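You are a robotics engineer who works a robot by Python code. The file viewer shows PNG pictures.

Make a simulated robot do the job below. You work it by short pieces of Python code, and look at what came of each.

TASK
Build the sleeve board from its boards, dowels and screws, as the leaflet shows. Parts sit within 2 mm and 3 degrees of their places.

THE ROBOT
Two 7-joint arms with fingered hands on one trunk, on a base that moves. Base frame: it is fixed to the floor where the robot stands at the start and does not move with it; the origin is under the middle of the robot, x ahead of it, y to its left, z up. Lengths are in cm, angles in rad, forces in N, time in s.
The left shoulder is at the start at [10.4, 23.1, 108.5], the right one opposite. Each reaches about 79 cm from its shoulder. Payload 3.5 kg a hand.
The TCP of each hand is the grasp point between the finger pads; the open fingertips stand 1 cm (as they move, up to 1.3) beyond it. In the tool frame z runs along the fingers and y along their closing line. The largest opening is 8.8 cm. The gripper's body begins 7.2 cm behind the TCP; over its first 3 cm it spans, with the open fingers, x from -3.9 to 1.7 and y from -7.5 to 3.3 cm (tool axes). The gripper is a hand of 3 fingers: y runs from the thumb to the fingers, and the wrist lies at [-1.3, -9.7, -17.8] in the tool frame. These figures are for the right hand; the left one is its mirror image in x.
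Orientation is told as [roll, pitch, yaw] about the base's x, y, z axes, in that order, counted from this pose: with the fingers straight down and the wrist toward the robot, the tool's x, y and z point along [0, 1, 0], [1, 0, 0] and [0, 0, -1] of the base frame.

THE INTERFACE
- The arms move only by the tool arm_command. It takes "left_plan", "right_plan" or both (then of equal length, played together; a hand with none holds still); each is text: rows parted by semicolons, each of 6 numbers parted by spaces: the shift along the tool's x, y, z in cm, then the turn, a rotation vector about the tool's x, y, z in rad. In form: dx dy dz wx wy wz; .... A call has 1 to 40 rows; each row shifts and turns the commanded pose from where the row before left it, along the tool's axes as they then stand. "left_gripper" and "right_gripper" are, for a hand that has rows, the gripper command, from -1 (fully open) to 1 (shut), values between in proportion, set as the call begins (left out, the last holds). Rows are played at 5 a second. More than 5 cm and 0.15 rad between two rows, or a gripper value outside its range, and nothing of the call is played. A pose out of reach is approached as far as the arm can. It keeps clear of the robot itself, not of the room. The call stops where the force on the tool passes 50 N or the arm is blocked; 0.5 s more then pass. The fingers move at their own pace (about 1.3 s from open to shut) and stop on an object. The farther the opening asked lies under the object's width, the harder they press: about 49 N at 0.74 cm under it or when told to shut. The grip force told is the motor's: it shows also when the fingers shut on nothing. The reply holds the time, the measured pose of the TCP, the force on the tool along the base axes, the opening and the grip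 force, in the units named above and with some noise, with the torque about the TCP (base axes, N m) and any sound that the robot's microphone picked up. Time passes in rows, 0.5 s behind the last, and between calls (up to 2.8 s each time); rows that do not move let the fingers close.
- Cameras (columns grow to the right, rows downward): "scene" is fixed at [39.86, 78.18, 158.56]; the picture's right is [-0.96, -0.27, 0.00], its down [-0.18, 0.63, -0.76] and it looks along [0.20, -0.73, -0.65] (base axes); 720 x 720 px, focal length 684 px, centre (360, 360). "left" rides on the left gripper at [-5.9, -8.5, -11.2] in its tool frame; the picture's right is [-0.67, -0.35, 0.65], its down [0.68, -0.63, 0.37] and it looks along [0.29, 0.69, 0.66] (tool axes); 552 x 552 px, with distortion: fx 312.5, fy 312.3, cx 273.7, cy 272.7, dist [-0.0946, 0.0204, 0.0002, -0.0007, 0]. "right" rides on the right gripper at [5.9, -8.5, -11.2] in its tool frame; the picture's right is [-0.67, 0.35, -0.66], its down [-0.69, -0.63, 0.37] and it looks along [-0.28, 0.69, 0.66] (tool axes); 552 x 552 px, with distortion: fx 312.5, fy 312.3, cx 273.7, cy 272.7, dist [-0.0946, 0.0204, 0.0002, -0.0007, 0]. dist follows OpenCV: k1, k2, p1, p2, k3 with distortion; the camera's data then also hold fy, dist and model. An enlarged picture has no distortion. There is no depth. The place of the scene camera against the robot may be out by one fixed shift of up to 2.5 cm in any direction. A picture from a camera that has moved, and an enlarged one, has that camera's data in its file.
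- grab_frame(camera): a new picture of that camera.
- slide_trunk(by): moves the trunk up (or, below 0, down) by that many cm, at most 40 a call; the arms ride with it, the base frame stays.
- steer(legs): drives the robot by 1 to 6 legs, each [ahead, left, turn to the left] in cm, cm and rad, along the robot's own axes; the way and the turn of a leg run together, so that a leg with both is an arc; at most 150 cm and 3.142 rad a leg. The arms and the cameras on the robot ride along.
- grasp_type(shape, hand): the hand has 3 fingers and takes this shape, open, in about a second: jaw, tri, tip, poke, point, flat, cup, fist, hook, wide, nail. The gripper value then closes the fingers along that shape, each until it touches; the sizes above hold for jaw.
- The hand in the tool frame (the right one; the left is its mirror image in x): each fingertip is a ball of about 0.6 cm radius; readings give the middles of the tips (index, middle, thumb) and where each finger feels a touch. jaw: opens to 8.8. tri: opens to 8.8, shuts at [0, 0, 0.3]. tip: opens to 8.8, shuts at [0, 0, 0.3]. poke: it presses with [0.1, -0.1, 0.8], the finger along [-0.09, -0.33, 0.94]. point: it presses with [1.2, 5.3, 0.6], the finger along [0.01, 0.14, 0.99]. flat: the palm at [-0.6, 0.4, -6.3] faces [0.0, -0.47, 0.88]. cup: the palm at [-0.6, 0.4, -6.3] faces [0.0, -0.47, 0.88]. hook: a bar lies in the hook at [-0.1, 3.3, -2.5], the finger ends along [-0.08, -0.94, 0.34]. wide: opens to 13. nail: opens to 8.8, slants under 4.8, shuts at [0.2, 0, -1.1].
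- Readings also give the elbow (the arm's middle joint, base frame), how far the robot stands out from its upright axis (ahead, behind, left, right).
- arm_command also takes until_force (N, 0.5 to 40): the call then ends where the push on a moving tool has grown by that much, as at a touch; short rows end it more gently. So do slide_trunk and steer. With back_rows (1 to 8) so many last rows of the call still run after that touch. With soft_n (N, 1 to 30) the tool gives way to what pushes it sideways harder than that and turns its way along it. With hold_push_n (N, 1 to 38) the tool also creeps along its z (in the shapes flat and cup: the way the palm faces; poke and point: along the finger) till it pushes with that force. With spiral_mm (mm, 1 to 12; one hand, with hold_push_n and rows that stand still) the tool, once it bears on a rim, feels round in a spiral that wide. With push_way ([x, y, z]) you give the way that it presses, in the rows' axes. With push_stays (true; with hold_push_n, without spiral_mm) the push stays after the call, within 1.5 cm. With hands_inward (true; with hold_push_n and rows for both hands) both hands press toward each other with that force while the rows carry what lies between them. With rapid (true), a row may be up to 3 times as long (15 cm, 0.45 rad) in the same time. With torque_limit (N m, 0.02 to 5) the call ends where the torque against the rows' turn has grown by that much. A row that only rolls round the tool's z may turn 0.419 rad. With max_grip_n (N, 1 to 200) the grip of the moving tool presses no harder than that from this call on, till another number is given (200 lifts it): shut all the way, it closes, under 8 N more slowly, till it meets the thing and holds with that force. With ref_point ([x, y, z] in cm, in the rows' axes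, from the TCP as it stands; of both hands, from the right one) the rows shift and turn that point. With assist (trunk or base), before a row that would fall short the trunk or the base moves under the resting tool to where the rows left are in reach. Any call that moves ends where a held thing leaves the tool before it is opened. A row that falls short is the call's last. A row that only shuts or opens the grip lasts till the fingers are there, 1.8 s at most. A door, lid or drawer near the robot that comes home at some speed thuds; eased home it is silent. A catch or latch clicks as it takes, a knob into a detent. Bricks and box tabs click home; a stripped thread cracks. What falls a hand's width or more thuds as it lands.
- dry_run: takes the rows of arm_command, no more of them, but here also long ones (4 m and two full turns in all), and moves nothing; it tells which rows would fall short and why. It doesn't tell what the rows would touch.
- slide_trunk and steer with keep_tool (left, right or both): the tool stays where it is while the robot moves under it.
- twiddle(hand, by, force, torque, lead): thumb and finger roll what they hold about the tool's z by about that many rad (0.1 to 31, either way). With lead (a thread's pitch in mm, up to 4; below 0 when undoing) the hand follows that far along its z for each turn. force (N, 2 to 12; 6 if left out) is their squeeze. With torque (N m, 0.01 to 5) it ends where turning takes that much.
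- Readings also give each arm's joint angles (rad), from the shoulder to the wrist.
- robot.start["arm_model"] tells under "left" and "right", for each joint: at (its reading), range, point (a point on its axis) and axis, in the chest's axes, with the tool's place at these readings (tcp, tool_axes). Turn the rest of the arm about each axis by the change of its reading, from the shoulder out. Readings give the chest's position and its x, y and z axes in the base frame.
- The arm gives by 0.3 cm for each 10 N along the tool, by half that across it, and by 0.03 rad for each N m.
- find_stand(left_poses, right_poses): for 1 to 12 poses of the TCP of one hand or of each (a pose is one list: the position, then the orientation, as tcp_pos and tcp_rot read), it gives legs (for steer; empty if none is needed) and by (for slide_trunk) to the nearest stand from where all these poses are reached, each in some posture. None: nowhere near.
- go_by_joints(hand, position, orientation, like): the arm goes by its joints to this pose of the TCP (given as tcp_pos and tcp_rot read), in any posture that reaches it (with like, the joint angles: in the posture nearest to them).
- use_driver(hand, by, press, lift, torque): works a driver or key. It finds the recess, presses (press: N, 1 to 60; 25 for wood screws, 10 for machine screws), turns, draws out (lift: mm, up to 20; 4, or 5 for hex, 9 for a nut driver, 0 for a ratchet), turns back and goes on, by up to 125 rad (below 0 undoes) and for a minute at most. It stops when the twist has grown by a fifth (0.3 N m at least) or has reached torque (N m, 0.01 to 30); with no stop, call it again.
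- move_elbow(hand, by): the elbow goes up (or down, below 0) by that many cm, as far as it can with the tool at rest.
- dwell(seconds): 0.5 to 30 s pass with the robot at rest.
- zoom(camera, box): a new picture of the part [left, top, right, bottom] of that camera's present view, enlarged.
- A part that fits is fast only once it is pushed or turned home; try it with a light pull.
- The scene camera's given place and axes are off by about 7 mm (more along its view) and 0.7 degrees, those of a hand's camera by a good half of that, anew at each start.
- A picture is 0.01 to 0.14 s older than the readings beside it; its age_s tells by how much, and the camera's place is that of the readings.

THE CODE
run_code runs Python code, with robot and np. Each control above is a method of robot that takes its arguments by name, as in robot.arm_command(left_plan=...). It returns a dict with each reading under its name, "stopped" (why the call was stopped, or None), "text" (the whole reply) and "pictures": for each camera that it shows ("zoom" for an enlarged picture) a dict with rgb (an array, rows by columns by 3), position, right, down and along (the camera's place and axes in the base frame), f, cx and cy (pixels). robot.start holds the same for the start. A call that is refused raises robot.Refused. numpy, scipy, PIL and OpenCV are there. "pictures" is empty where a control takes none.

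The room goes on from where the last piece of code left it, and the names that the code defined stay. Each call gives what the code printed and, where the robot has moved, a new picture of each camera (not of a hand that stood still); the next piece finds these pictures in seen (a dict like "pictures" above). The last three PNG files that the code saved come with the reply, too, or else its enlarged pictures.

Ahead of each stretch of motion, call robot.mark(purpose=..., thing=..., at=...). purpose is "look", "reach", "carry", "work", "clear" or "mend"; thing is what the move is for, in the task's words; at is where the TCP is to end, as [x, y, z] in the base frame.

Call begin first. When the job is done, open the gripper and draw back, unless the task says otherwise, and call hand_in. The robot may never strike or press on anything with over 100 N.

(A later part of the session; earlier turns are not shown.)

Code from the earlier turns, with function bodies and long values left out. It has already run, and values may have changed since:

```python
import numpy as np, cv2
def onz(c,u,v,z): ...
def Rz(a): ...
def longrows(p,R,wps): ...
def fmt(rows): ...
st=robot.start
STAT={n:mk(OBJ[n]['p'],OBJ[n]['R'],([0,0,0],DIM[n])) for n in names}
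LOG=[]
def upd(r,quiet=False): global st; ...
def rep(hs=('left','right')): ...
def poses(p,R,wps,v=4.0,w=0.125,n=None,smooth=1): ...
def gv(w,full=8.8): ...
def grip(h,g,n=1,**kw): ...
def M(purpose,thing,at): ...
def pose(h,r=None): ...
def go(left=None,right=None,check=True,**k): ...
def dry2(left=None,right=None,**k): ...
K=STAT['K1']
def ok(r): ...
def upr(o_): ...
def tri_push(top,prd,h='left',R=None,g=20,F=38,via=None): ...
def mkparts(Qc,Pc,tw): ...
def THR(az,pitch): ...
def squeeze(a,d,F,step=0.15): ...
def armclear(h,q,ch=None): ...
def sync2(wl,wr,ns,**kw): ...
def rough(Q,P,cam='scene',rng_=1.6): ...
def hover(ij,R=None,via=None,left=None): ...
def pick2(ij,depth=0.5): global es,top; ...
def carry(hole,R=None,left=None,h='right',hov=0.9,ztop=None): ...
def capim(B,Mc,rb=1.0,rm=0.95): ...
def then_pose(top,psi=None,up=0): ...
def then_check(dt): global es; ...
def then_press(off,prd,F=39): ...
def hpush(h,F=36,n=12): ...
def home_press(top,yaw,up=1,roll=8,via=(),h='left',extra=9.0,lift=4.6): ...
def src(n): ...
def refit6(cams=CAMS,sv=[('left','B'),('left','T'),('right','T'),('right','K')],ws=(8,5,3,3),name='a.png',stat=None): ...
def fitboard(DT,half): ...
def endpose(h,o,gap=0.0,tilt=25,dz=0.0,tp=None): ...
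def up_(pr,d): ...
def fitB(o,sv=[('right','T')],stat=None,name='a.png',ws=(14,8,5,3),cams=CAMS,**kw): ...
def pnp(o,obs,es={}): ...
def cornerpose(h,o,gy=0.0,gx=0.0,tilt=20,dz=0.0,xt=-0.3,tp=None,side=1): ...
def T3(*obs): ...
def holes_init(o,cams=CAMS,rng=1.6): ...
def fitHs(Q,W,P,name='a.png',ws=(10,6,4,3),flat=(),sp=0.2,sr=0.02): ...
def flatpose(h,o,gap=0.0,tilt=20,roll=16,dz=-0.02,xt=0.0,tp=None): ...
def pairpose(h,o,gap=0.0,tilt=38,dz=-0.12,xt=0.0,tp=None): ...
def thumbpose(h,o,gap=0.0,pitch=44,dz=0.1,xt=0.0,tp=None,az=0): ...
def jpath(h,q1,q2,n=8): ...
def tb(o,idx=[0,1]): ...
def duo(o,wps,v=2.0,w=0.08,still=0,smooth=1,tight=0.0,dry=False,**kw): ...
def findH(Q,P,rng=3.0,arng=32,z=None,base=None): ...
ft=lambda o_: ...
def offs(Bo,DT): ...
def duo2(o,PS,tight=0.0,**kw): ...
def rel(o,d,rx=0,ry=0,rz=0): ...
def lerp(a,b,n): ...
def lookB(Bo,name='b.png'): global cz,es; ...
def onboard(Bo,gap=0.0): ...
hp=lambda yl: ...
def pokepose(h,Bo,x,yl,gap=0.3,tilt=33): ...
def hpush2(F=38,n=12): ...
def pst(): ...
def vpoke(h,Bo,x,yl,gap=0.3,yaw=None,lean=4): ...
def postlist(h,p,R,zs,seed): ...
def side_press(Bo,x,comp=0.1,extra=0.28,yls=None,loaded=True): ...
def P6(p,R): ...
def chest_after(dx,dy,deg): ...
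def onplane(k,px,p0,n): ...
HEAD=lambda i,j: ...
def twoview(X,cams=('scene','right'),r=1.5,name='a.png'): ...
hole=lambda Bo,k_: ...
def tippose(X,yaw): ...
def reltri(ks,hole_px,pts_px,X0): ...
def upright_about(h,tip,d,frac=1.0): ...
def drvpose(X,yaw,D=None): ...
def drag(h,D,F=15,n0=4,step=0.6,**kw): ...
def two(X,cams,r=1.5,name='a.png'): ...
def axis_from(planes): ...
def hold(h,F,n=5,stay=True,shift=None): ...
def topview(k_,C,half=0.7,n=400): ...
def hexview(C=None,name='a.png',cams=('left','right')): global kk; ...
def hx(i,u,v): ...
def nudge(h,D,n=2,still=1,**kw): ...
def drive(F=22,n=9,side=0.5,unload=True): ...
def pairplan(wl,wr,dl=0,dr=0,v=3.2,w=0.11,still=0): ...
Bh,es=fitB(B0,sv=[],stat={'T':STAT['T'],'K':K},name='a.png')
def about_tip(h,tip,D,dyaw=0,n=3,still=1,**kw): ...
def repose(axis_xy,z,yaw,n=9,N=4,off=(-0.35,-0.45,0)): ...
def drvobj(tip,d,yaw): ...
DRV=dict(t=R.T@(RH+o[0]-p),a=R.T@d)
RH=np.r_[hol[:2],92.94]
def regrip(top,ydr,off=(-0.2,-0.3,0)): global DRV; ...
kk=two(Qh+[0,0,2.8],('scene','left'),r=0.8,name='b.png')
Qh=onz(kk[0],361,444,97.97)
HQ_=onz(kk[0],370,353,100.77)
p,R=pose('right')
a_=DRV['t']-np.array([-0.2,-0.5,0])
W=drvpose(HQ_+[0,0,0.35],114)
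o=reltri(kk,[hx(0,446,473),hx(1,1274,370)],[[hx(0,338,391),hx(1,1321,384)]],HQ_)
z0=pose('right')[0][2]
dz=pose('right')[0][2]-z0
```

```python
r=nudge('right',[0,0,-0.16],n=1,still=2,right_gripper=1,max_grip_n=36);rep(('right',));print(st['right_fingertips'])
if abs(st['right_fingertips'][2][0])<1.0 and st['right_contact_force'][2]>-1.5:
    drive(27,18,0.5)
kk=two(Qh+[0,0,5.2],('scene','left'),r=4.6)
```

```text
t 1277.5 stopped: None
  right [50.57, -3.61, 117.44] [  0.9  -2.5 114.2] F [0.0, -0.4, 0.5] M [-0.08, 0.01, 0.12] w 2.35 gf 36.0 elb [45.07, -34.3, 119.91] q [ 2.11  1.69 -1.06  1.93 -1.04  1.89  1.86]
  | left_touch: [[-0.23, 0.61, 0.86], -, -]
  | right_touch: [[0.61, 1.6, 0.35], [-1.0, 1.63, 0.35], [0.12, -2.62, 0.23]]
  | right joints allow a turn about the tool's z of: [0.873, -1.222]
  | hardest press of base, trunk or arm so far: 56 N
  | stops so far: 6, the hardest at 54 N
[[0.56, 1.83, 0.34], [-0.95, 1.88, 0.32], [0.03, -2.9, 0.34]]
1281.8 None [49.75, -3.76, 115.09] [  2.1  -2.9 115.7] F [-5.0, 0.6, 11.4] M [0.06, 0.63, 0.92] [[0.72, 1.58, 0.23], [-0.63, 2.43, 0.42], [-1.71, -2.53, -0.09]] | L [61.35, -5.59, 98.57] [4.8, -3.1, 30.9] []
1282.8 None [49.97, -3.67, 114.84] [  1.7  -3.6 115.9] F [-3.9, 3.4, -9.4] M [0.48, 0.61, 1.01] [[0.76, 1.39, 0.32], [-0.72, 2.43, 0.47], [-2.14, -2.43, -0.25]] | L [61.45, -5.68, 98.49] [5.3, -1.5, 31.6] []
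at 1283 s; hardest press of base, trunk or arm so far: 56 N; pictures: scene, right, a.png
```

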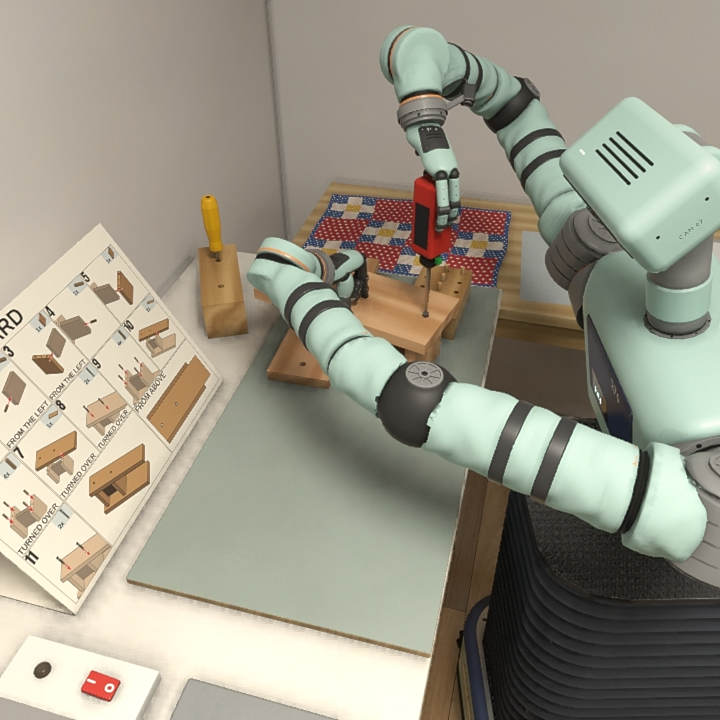

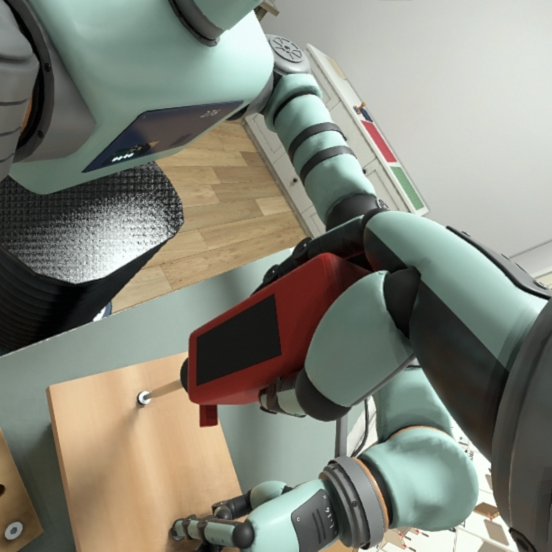

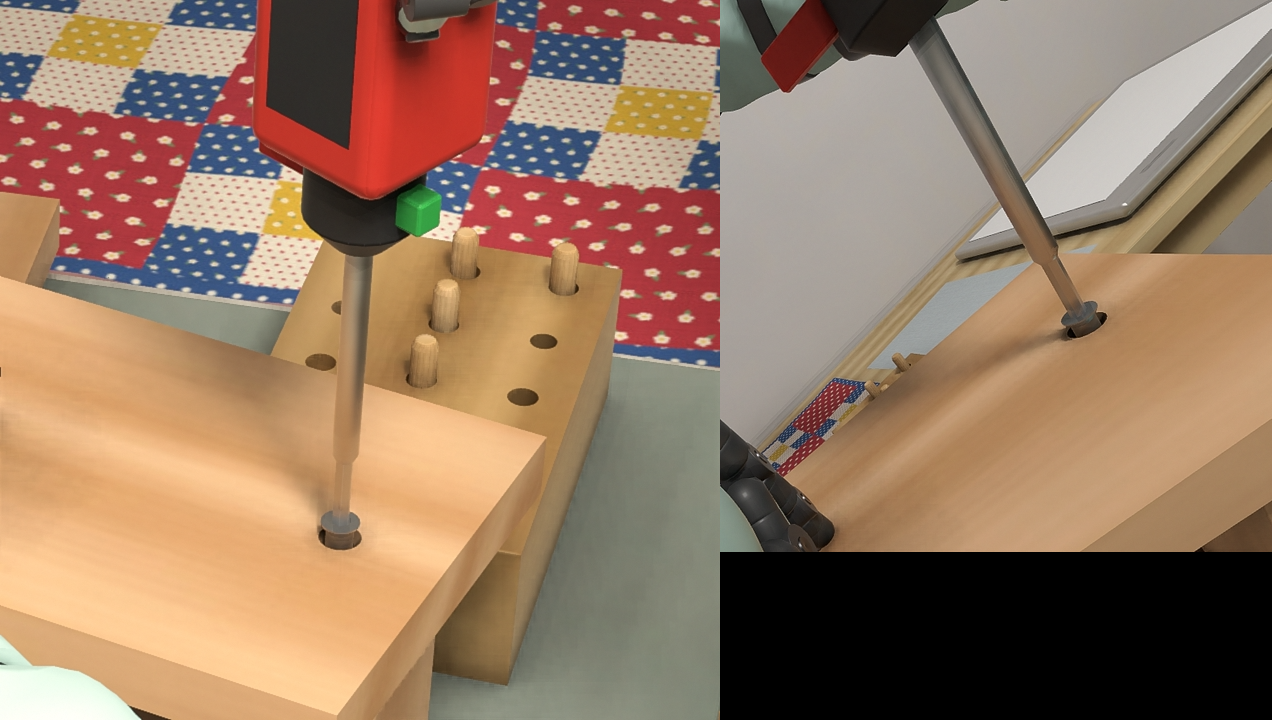

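```python
drive(27,13,0.1)
hexview(Qh,cams=('left','right'))
```

```text
1286.2 None [49.8, -3.71, 113.92] [  0.9  -3.6 116.8] F [-4.0, 2.9, 18.9] M [0.44, 0.34, 1.13] [[0.67, 1.05, 0.26], [-0.53, 2.36, 0.38], [-2.75, -2.22, -0.51]] | L [61.37, -5.64, 98.46] [7.8, -3.3, 33.7] ['heard: click']
1287.0 None [49.89, -3.79, 113.98] [  1.3  -3.6 116.6] F [-4.0, 2.4, 3.2] M [0.5, 0.59, 1.3] [[0.67, 1.05, 0.26], [-0.64, 2.32, 0.46], [-2.75, -2.22, -0.51]] | L [61.37, -5.68, 98.47] [6.3, -2.8, 33.9] []
at 1287 s; hardest press of base, trunk or arm so far: 56 N; pictures: scene, right, a.png
```

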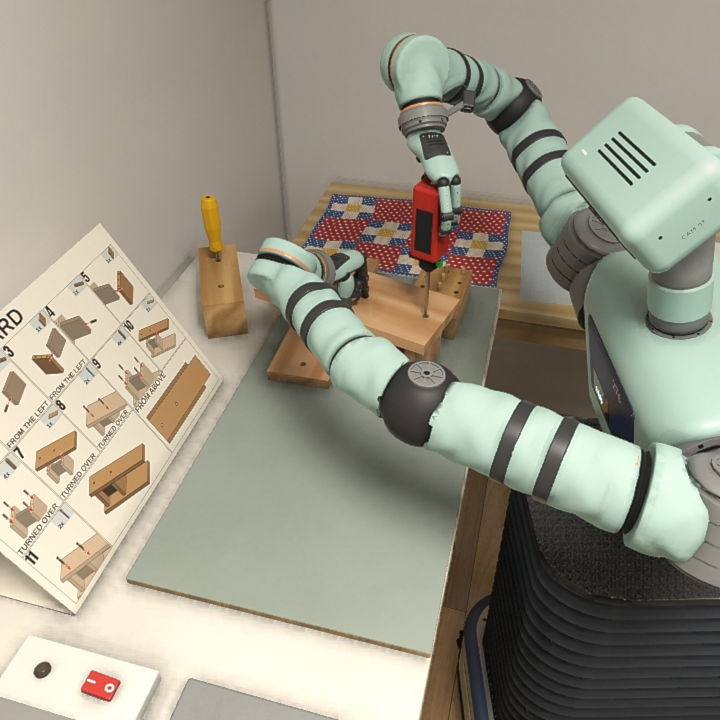

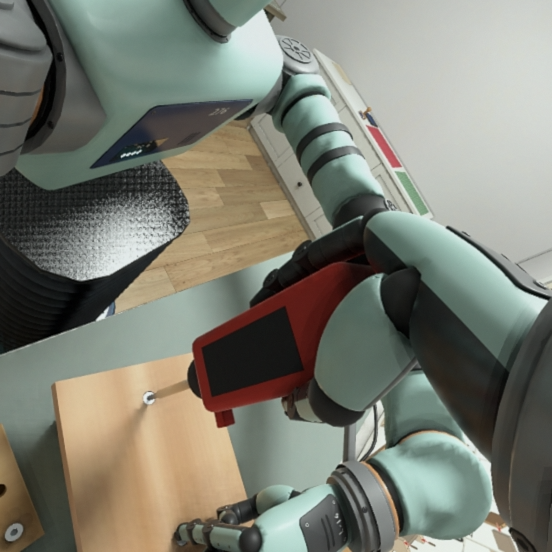

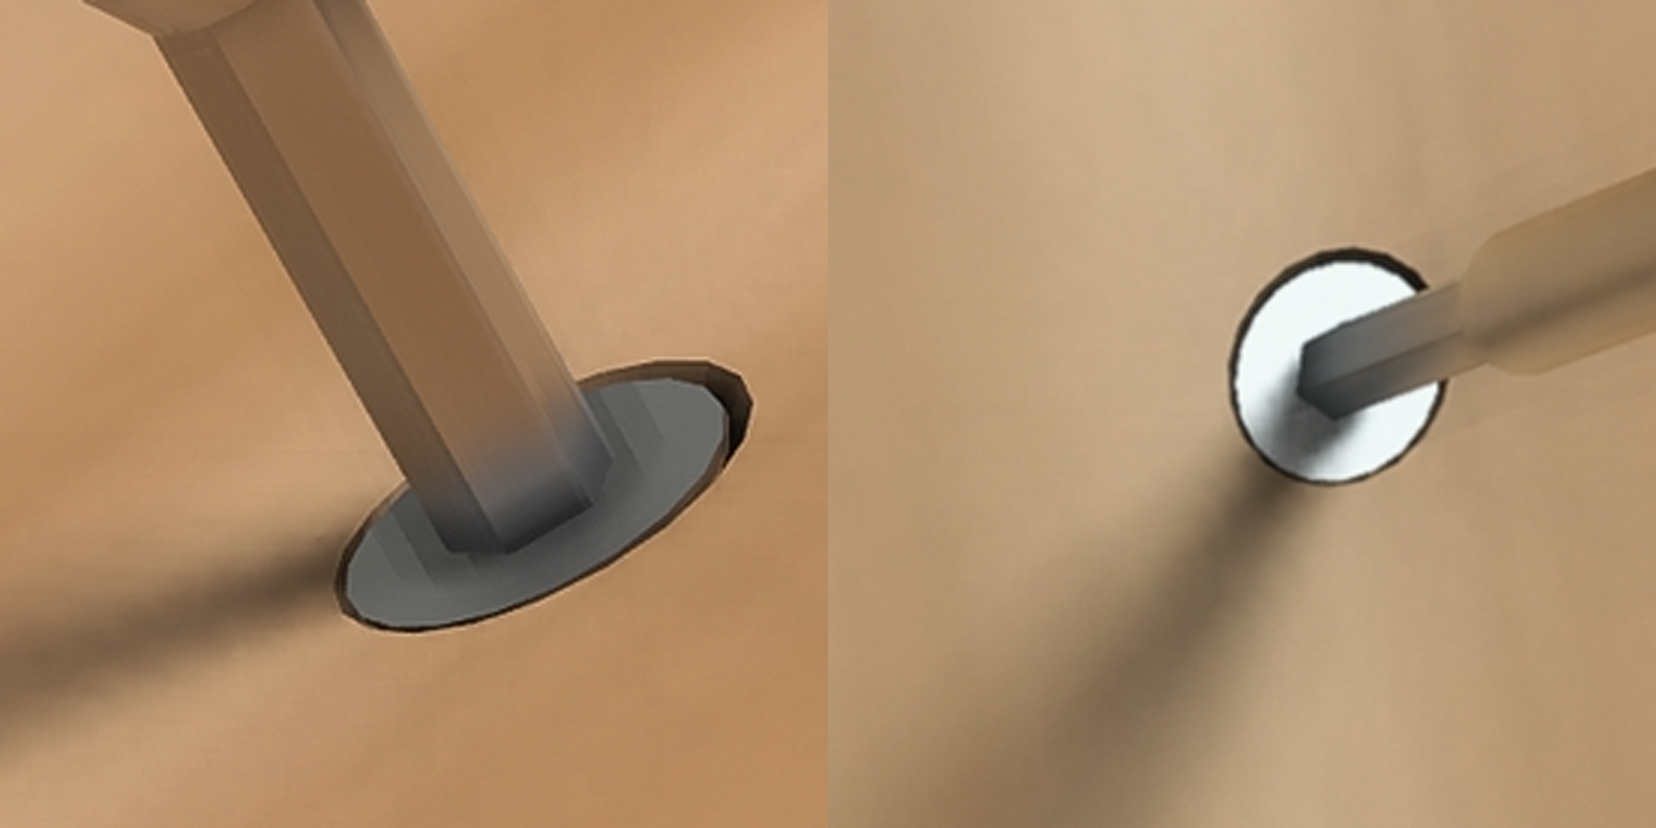

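```python
def release_driver(H,dy=14):
    p,R=pose('right');tipw=H+[0,0,-0.25];Q_=Rz(dy);p1=tipw+Q_@(p-tipw)+[-0.15,0.1,0.1]
    M('clear','screw',p1+[0,0,2.5])
    PS=poses(p,R,[(p1,Q_@R)],v=0.3,w=0.08,smooth=0)
    ok(upd(robot.arm_command(right_plan=fmt(longrows(p,R,PS)),right_gripper=1,max_grip_n=26),True));rep(('right',))
    nudge('right',[0,0,2.4],n=3,still=0);rep(('right',));print(st['right_fingertips'])
release_driver(Qh)
p,R=pose('right');DRV=dict(t=np.array([1.6,-2.2,16.3]),a=np.array([0.17,-0.11,0.98]))
wr=[drvpose([53,-10,101],115),drvpose([63,-16,101.5],85),drvpose([83,-11,100.5],44),drvpose(RH+[0,0,3.2],38)]
t=dry2(right=wr);print(t[:100])
if t.startswith('every') and abs(st['right_contact_force'][2]+3.3)<1.5:
    M('carry','electric driver',drvpose(RH+[0,0,-6.5],38)[0])
    ok(go(right=wr,rg=1,max_grip_n=14,v=3.2,w=0.11,still=2));print(st['right_fingertips'])
    kk=two(RH+[0,0,5],('scene','right'),r=5.5)
```

```text
t 1288.3 stopped: None
  right [49.79, -3.97, 113.99] [  0.9  -3.2 128.3] F [-2.0, 1.6, 4.5] M [0.33, 0.18, 0.21] w 2.49 gf 26.1 elb [45.29, -34.44, 118.77] q [ 2.    1.69 -1.06  1.99 -1.    1.93  1.59]
  | left_touch: [[-0.23, 0.56, 0.81], -, -]
  | right_touch: [[0.12, 1.22, 0.28], [-0.97, 1.86, 0.49], [-2.35, -2.23, -0.28]]
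  | right joints allow a turn about the tool's z of: [1.222, -1.222]
  | hardest press of base, trunk or arm so far: 56 N
  | stops so far: 6, the hardest at 54 N
t 1289.4 stopped: None
  right [49.94, -4.19, 116.28] [  1.1  -2.4 128.1] F [0.3, -0.3, -2.7] M [-0.03, 0.03, -0.01] w 2.39 gf 26.0 elb [46.28, -33.49, 119.24] q [ 2.05  1.65 -1.03  1.92 -1.04  2.01  1.61]
  | left_touch: [[-0.2, 0.57, 0.84], -, -]
  | right_touch: [[0.55, 0.88, 0.25], [-0.94, 2.04, 0.53], [-2.37, -2.12, -0.33]]
  | right joints allow a turn about the tool's z of: [1.222, -1.047]
  | hardest press of base, trunk or arm so far: 56 N
  | stops so far: 6, the hardest at 54 N
[[0.77, 1.19, 0.31], [-0.83, 2.18, 0.46], [-2.67, -2.4, -0.35]]
every row is in reach
right fingertips at the last pose, as now bent (base frame): [[88.0, -7.0, 112
rows 21
t 1293.8 stopped: None
  right [87.57, -8.43, 112.27] [-9.8 -6.  38.6] F [-0.2, 0.8, -3.9] M [0.04, 0.01, 0.01] w 2.71 gf 14.4 elb [53.55, -25.95, 117.87] q [ 1.94  1.31 -1.21  1.13 -1.88  1.42  2.59]
  | left_touch: [[-0.3, 0.61, 0.86], -, -]
  | right_touch: [[0.55, 1.2, 0.36], [-0.89, 1.75, 0.52], [-1.62, -2.35, 0.01]]
  | right joints allow a turn about the tool's z of: [0.349, -0.524]
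  | hardest press of base, trunk or arm so far: 56 N
  | stops so far: 6, the hardest at 54 N
[[0.73, 1.5, 0.4], [-0.81, 2.15, 0.54], [-1.71, -2.82, 0.03]]
at 1294 s; hardest press of base, trunk or arm so far: 56 N; pictures: scene, right, a.png
```

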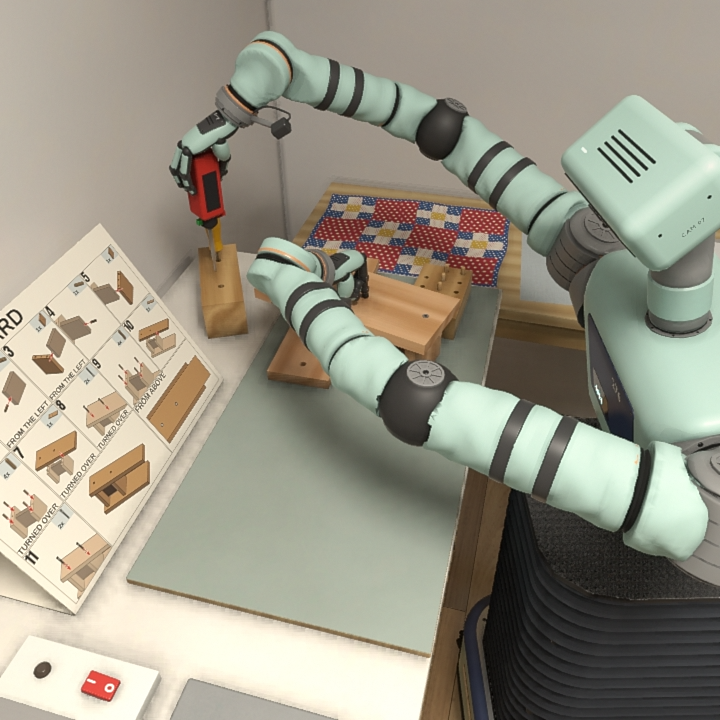

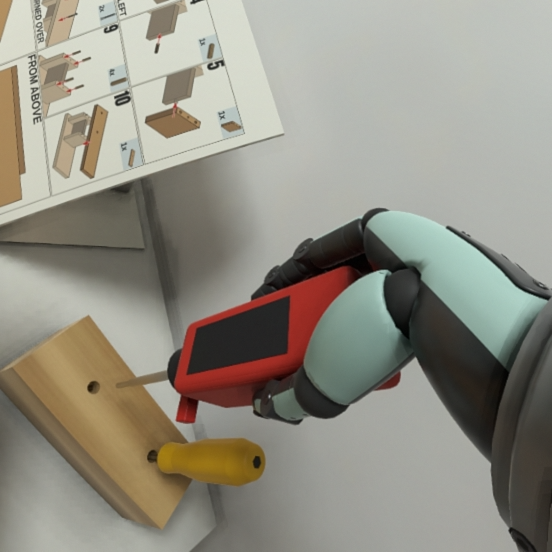

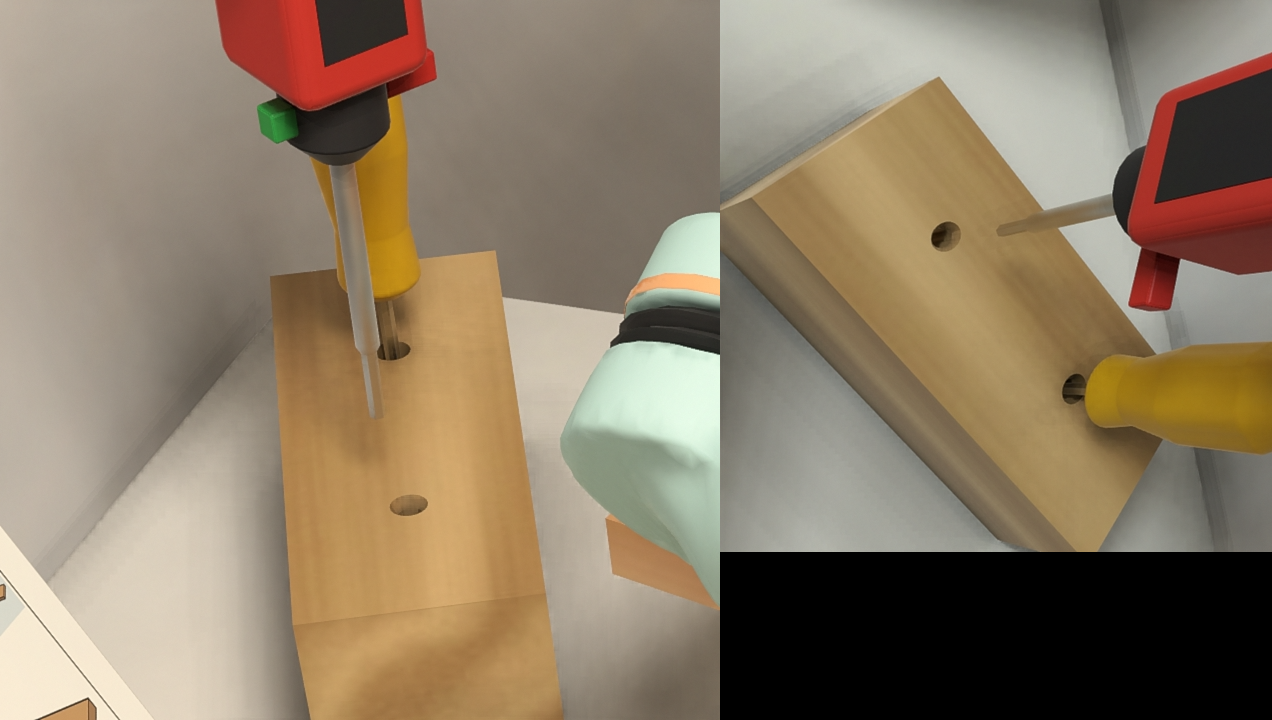

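```python
RH=np.array([88.05,-9.64,92.94])
def rackaim(hs,hr,ts,tr,us,ur,yaw=38):
    global DRV,kk
    o=reltri(kk,[hs,hr],[[ts,tr]],RH)
    d=axis_from([(kk[0],ts,us),(kk[1],tr,ur)])
    p,R=pose('right');DRV=dict(t=R.T@(RH+o[0]-p),a=R.T@d);print(DRV,DRV['t']-DRV['a']*DRV['t'][2]/DRV['a'][2])
    a_=DRV['t']-np.array([-1.3,-0.3,0]);a_/=np.linalg.norm(a_)
    DRV['a']=(DRV['a']+a_)/np.linalg.norm(DRV['a']+a_)
    W1=drvpose(RH+[0,0,0.6],yaw);W2=drvpose(RH+[0,0,-6.9],yaw);t=dry2(right=[W1,W2]);print(t[:100])
    if t.startswith('every'):
        ok(go(right=[W1],v=1,w=0.05,quiet=True,still=1));kk=two(RH+[0,0,0.5],('scene','right'),r=1.5)
rackaim((408,505),(226,236),(376,417),(281,232),(342,165),(392,205))
```

```text
[ 0.726 -0.346  2.657] [0.017, 0.017]
axis [ 0.046 -0.025 -0.999] lean [ 2.6 -1.4] cond [1.24 0.68]
{'t': array([ 0.881, -1.776, 16.671]), 'a': array([ 0.122, -0.085,  0.989])} [-1.173 -0.345  0.   ]
every row is in reach
right fingertips at the last pose, as now bent (base frame): [[88.3, -6.9, 102
at 1295 s; hardest press of base, trunk or arm so far: 56 N; pictures: scene, right, a.png
```

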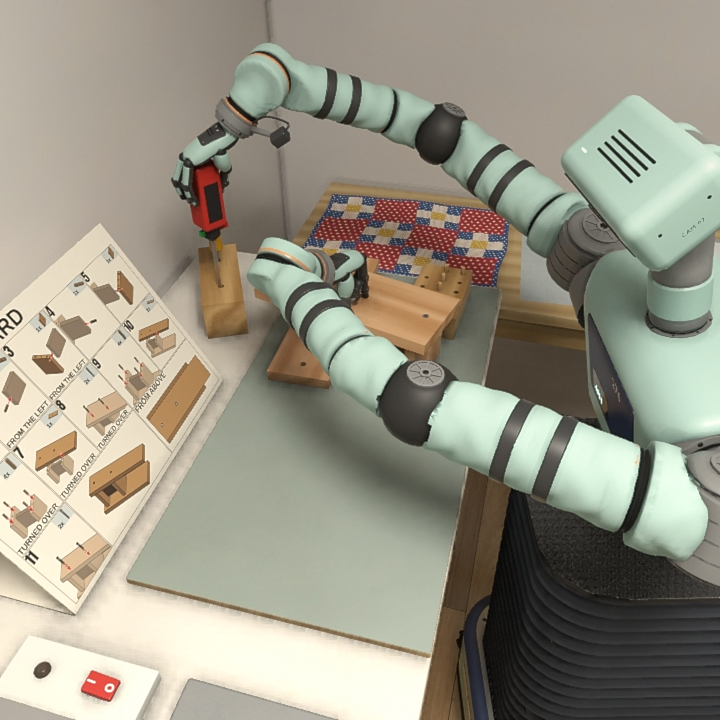

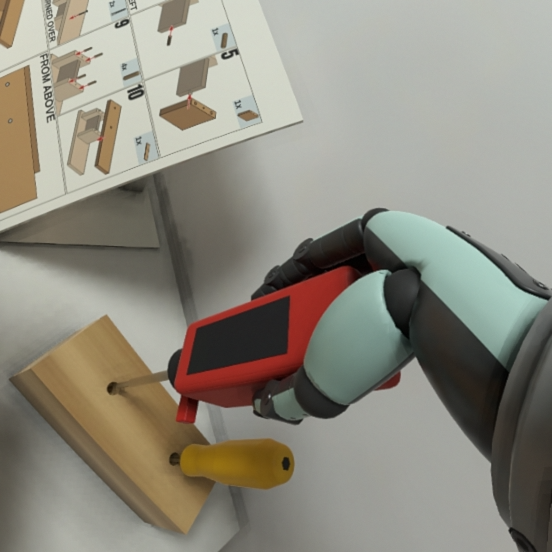

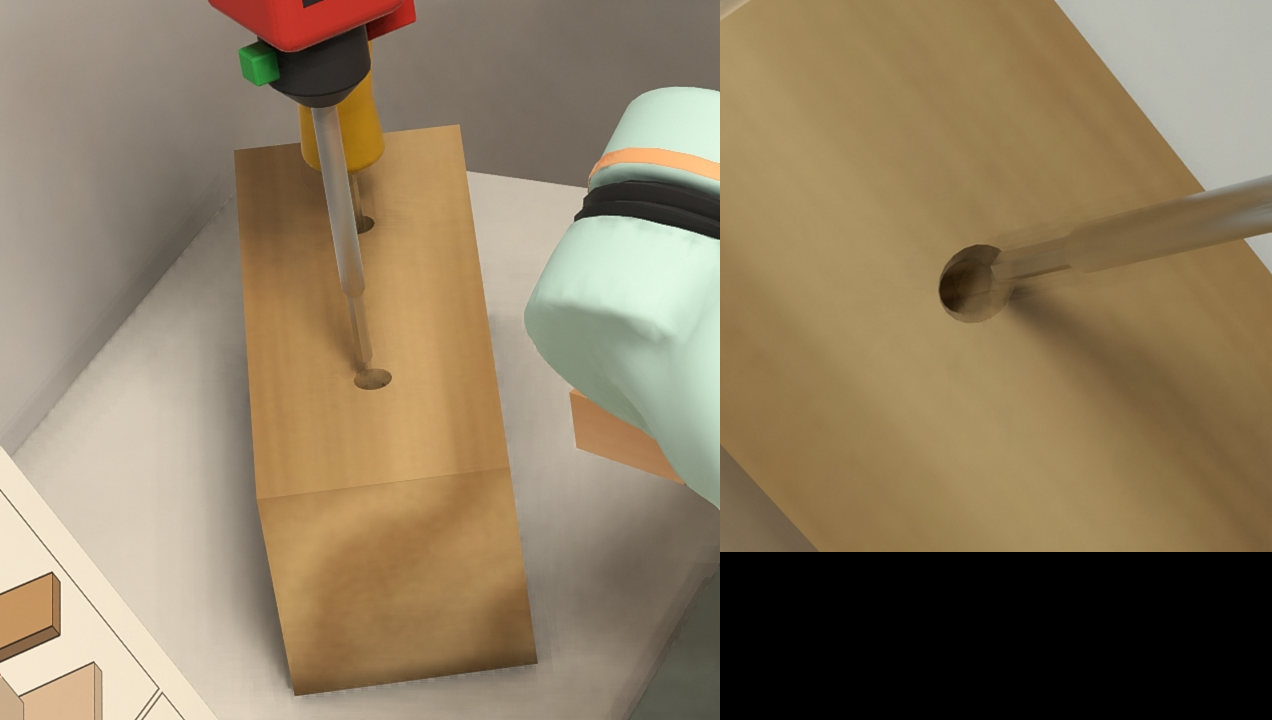

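```python
def rackin(dx=0,dy=0):
    R_=pose('right')[1];rows=[np.r_[R_.T@np.array([dx,dy,-0.3]),0,0,0]]+[np.r_[R_.T@np.array([0,0,-0.5]),0,0,0]]*15
    r=ok(upd(robot.arm_command(right_plan=fmt(rows),until_force=6),True));rep(('right',));t=pose('right')[0]+pose('right')[1]@DRV['t']-RH;print('tip',t);return t[2]<-5.9
if rackin(-0.13,-0.03):
    M('clear','electric driver',pose('right')[0])
    grip('right',1,3,max_grip_n=4);grip('right',gv(7.2),2)
```

```text
t 1296.9 stopped: stopped in row 5 (right hand): the force on the tool changed by as much as was asked; the commanded pose now lies on the row's line, as far along as the tool got
  right [87.33, -8.51, 109.13] [-7.4 -5.2 38.4] F [0.6, 0.5, -2.5] M [0.02, 0.0, -0.04] w 2.78 gf 13.9 elb [53.73, -26.81, 116.08] q [ 1.86  1.33 -1.18  1.18 -1.85  1.37  2.63]
  | left_touch: [[-0.24, 0.6, 0.77], -, -]
  | right_touch: [[0.6, 1.2, 0.32], [-0.91, 1.72, 0.46], [-1.6, -2.39, 0.0]]
  | right joints allow a turn about the tool's z of: [0.175, -0.698]
  | hardest press of base, trunk or arm so far: 56 N
  | stops so far: 6, the hardest at 54 N
  | stopped in row 5 (right hand): the force on the tool changed by as much as was asked; the commanded pose now lies on the row's line, as far along as the tool got
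tip [-0.122 -0.038 -0.547]
at 1297 s; hardest press of base, trunk or arm so far: 56 N; pictures: scene, right
```

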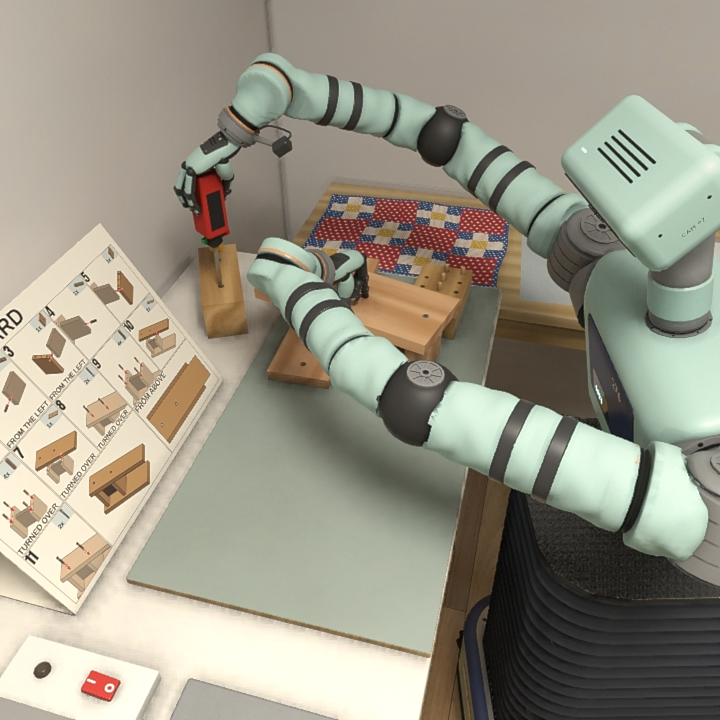

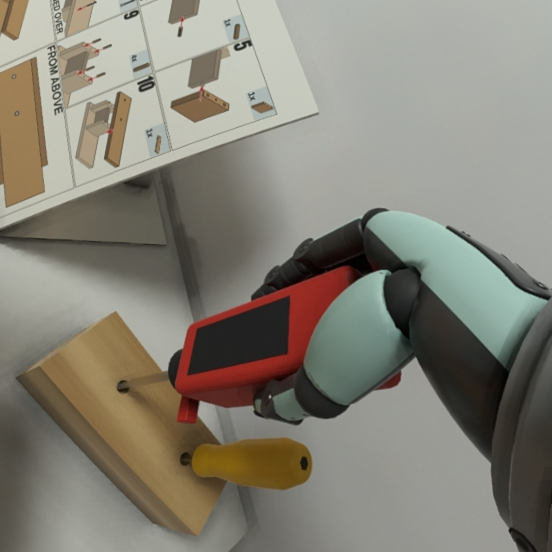

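```python
kk=two(RH+[0,0,0.5],('scene','right'),r=1.5)
```

```text
at 1297 s; hardest press of base, trunk or arm so far: 56 N; pictures: a.png
```

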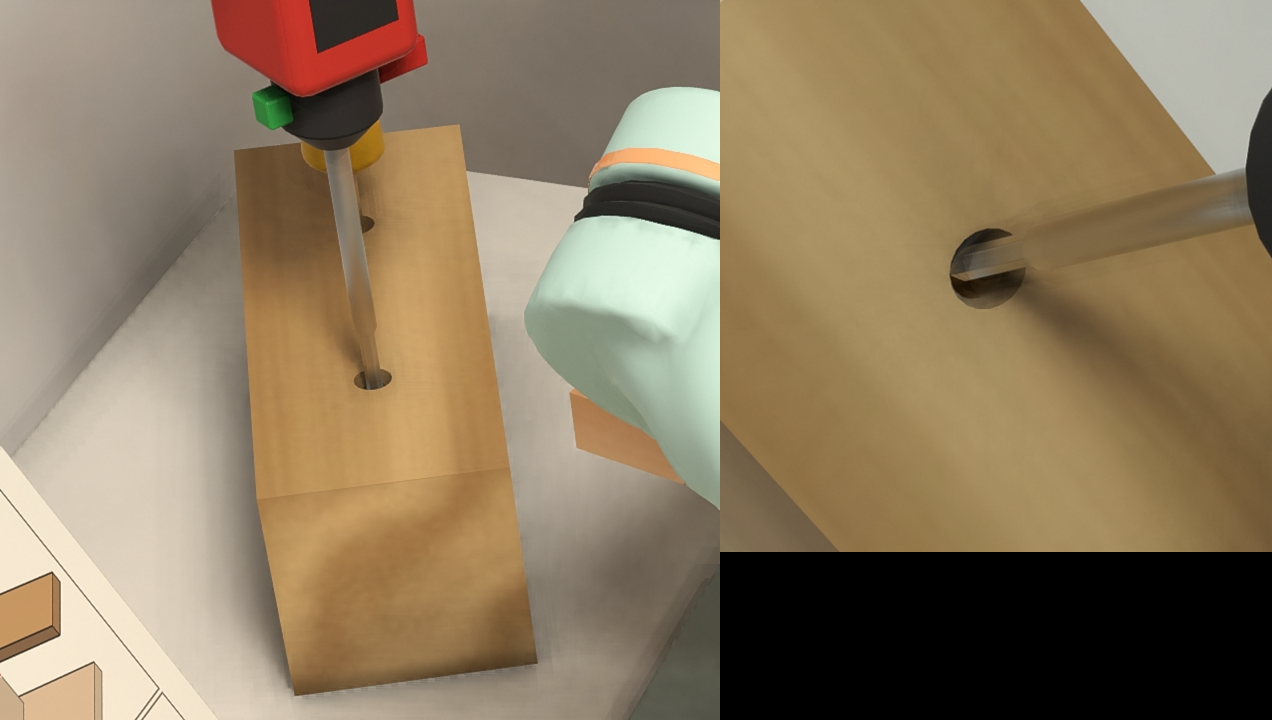

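```python
k_=kk[1];tp=onz(k_,243,269,RH[2]-0.55);hp=onz(k_,268,268,RH[2]);print(tp-hp)
e=(hp-tp)*0.8
if rackin(e[0],e[1]):
    M('clear','electric driver',pose('right')[0])
    grip('right',1,3,max_grip_n=4);grip('right',gv(7.2),2)
```

```text
[-0.081  0.076 -0.55 ]
t 1300.6 stopped: stopped in row 15 (right hand): the force on the tool changed by as much as was asked; the commanded pose now lies on the row's line, as far along as the tool got
  right [87.33, -8.53, 103.14] [-7.3 -4.9 38.3] F [1.1, 0.2, -2.1] M [0.03, -0.01, 0.03] w 2.77 gf 14.0 elb [53.25, -28.36, 114.21] q [ 1.71  1.36 -1.16  1.28 -1.84  1.23  2.72]
  | left_touch: [[-0.24, 0.53, 0.85], -, -]
  | right_touch: [[0.49, 1.24, 0.4], [-0.93, 1.83, 0.52], [-1.55, -2.42, -0.04]]
  | right joints allow a turn about the tool's z of: [0.175, -0.873]
  | hardest press of base, trunk or arm so far: 56 N
  | stops so far: 6, the hardest at 54 N
  | stopped in row 15 (right hand): the force on the tool changed by as much as was asked; the commanded pose now lies on the row's line, as far along as the tool got
tip [-0.219 -0.071 -6.54 ]
t 1301.6 stopped: None
  right [87.37, -8.57, 103.28] [-7.4 -4.8 38.3] F [0.4, -1.9, 0.1] M [-0.11, -0.01, 0.03] w 3.19 gf 4.5 elb [53.25, -28.78, 113.73] q [ 1.72  1.36 -1.16  1.28 -1.84  1.23  2.72]
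  | left_touch: [[-0.16, 0.56, 0.84], -, -]
  | right_touch: [[0.46, 1.39, 0.35], [-0.92, 1.55, 0.49], [-0.89, -2.61, 0.24]]
  | right joints allow a turn about the tool's z of: [0.175, -0.873]
  | hardest press of base, trunk or arm so far: 56 N
  | stops so far: 6, the hardest at 54 N
  tips [[0.62, 1.75, 0.37], [-0.88, 2.09, 0.47], [-0.9, -2.99, 0.26]]
t 1303.3 stopped: None
  right [87.35, -8.64, 103.11] [-7.3 -4.9 38.3] F [0.5, -0.8, -1.4] M [0.0, 0.04, -0.01] w 6.92 gf 0.0 elb [53.67, -28.14, 114.14] q [ 1.71  1.36 -1.16  1.28 -1.84  1.23  2.72]
  | left_touch: [[-0.21, 0.61, 0.79], -, -]
  | right joints allow a turn about the tool's z of: [0.175, -0.873]
  | hardest press of base, trunk or arm so far: 56 N
  | stops so far: 6, the hardest at 54 N
  tips [[0.42, 4.27, 0.25], [-1.02, 4.22, 0.31], [0.03, -4.32, 0.26]]
at 1304 s; hardest press of base, trunk or arm so far: 56 N; pictures: scene, right
```

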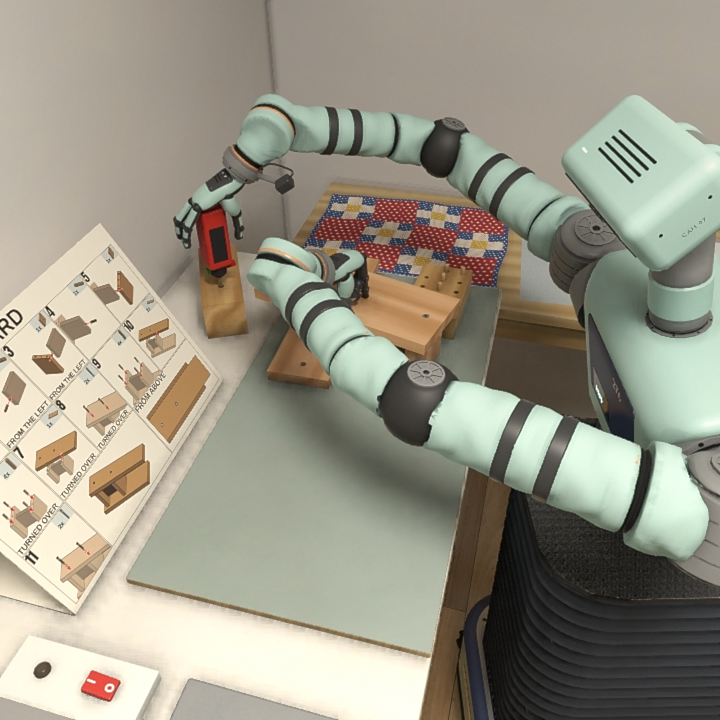

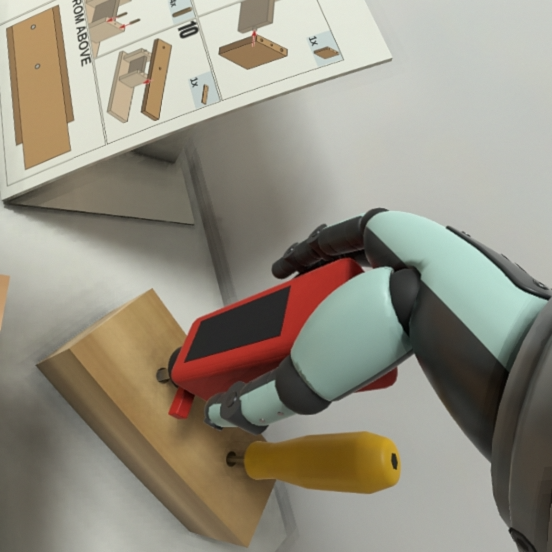

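```python
B0=dict(Bh,R=Rz(-3)@Bh['R']);B0['p']=np.array([51.1,-3.4,97.06])-B0['R']@np.array([0,12.1,0])
Bh,es=fitB(B0,sv=[],stat={'T':STAT['T'],'K':K},name='a.png',cams=('scene','left'))
Ph=hole(Bh,'P');Qh=hole(Bh,'Q');print(Ph,Qh)
last=None
for L in LOG:
    b=(tuple(L.get('robot x, y, heading',())),L.get('right_shape'),L.get('left_shape'))
    if b!=last and L['clock']>400: print(L['clock'],b)
    last=b
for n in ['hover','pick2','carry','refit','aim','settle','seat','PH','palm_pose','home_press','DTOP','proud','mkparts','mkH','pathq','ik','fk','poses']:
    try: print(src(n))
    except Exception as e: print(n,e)
```

```text
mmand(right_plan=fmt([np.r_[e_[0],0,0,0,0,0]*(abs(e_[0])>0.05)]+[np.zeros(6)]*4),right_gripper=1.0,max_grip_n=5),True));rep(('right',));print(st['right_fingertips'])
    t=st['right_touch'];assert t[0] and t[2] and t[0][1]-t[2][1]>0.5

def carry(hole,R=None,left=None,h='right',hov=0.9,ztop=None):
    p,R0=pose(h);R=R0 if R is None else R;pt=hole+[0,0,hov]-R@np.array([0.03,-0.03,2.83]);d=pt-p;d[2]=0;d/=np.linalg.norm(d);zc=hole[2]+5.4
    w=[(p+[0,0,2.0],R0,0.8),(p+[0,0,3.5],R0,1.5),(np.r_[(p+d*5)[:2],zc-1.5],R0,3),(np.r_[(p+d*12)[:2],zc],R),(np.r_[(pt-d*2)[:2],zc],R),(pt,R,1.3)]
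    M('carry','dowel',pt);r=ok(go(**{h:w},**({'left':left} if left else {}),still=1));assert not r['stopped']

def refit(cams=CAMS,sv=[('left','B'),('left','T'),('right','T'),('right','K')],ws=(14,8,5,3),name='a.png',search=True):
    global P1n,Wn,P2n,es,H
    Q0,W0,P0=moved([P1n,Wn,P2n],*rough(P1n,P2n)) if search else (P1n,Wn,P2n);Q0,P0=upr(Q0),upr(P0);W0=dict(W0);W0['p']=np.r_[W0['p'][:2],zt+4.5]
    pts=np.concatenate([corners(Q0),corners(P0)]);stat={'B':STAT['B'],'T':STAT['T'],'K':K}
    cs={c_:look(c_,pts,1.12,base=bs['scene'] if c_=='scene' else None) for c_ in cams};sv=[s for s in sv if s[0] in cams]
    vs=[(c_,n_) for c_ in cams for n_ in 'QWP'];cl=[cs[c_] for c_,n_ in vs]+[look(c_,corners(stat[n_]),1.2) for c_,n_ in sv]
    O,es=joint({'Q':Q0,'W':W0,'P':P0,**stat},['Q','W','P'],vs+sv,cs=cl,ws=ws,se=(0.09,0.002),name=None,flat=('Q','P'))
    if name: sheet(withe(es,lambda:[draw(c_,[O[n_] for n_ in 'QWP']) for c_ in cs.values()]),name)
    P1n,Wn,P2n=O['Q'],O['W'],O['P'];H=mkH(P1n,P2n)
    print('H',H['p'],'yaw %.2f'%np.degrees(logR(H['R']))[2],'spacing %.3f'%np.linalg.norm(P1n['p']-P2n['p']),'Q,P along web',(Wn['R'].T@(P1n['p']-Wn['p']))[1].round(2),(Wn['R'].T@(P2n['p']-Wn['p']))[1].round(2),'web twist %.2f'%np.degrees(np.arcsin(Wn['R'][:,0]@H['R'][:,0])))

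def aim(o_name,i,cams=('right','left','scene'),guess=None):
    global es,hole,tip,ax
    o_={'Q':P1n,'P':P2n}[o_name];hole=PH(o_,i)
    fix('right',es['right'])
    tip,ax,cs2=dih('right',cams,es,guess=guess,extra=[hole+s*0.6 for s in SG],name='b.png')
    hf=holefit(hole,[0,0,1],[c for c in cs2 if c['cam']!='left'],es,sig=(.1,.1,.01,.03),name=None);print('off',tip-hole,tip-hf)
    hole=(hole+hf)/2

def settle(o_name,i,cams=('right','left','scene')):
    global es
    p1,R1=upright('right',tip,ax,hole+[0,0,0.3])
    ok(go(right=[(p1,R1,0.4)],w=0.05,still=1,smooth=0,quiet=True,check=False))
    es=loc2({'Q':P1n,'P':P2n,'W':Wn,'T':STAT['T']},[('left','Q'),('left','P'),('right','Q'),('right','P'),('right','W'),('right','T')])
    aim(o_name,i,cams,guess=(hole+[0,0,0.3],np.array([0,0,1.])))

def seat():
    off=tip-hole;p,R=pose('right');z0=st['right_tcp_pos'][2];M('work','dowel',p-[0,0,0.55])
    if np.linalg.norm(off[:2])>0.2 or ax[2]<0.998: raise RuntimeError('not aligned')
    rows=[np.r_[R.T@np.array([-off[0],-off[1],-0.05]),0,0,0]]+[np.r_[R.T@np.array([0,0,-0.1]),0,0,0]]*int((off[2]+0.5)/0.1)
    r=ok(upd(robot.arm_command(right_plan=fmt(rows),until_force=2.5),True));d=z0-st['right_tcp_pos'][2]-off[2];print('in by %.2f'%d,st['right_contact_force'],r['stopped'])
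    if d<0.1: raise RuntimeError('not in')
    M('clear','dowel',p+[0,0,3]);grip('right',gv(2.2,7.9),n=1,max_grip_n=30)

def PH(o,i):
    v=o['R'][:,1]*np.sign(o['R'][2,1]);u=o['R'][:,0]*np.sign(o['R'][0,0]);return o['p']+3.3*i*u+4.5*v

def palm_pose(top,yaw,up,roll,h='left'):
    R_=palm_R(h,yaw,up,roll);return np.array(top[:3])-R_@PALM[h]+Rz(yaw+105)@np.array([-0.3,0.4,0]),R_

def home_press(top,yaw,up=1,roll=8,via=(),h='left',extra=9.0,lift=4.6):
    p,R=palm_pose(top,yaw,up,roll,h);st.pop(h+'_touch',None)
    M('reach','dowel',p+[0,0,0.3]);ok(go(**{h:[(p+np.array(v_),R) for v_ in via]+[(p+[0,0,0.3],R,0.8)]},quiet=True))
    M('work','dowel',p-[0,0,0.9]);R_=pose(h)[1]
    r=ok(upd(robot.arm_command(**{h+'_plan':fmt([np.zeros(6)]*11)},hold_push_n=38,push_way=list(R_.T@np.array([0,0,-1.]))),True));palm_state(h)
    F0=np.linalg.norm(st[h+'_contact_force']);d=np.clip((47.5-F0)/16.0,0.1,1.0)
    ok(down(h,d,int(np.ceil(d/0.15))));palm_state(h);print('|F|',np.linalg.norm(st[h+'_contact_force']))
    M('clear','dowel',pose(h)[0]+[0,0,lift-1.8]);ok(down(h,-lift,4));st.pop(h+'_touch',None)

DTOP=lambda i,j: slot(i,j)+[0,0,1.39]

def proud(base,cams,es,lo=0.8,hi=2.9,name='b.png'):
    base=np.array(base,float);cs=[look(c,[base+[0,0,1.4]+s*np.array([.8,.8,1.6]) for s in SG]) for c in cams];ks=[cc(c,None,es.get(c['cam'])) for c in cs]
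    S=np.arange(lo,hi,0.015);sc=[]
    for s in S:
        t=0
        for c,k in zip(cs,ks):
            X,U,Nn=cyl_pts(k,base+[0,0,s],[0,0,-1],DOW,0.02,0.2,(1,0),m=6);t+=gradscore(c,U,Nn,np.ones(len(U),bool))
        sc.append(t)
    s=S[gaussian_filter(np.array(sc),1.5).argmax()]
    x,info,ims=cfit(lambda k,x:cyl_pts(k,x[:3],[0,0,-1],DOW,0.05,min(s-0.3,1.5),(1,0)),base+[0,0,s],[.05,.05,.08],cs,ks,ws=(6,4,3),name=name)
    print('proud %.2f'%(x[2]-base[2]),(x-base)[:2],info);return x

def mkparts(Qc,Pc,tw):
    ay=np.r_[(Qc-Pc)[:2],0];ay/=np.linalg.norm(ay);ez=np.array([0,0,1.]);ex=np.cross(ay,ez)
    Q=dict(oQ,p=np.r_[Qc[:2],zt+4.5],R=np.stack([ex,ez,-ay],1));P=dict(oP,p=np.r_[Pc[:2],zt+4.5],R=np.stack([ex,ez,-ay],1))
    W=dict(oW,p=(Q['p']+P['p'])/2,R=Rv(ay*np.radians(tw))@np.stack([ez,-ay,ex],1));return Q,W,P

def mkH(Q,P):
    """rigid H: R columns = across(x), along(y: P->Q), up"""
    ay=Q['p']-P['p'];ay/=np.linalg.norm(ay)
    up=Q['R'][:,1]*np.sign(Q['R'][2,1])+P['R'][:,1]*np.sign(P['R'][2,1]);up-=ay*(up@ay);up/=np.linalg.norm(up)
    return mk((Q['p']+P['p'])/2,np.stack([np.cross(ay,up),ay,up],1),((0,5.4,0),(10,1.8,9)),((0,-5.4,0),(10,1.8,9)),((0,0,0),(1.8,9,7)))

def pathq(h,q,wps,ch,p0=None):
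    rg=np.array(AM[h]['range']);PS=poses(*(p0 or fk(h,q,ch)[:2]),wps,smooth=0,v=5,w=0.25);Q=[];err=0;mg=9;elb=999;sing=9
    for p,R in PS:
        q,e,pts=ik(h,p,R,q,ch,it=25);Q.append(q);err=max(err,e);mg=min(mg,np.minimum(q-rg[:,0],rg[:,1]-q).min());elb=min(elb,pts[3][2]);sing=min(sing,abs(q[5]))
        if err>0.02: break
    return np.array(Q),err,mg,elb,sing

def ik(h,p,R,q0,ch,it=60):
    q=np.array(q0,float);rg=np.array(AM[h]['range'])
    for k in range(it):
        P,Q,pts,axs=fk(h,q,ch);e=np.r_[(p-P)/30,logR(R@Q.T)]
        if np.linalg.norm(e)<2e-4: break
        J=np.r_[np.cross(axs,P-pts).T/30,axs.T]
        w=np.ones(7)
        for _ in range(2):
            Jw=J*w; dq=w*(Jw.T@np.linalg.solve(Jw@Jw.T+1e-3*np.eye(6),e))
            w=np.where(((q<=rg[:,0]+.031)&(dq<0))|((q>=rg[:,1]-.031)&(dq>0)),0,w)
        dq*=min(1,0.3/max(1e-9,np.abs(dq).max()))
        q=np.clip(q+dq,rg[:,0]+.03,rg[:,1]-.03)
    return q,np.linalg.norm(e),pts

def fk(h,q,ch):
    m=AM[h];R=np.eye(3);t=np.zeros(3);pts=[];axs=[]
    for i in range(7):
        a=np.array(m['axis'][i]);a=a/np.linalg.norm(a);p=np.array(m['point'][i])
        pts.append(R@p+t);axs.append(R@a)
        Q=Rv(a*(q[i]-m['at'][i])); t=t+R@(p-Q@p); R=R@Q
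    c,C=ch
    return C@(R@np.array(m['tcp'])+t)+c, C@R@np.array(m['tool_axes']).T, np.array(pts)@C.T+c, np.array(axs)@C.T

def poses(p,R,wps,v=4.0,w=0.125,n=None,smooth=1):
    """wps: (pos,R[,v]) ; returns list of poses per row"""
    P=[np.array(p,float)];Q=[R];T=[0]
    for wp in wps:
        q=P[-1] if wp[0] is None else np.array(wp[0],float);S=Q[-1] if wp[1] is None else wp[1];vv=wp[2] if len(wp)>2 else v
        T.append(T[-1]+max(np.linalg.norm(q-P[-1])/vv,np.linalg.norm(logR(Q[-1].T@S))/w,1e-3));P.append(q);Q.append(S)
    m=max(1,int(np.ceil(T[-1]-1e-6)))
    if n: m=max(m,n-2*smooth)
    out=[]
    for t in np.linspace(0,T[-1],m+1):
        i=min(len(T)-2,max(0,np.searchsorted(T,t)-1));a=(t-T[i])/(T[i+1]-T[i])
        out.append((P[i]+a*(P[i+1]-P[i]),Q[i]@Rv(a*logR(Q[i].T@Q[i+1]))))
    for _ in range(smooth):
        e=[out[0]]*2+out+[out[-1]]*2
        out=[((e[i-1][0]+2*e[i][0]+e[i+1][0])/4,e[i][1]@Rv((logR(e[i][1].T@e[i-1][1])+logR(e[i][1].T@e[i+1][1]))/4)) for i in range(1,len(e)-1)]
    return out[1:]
at 1304 s; hardest press of base, trunk or arm so far: 56 N; pictures: a.png
```

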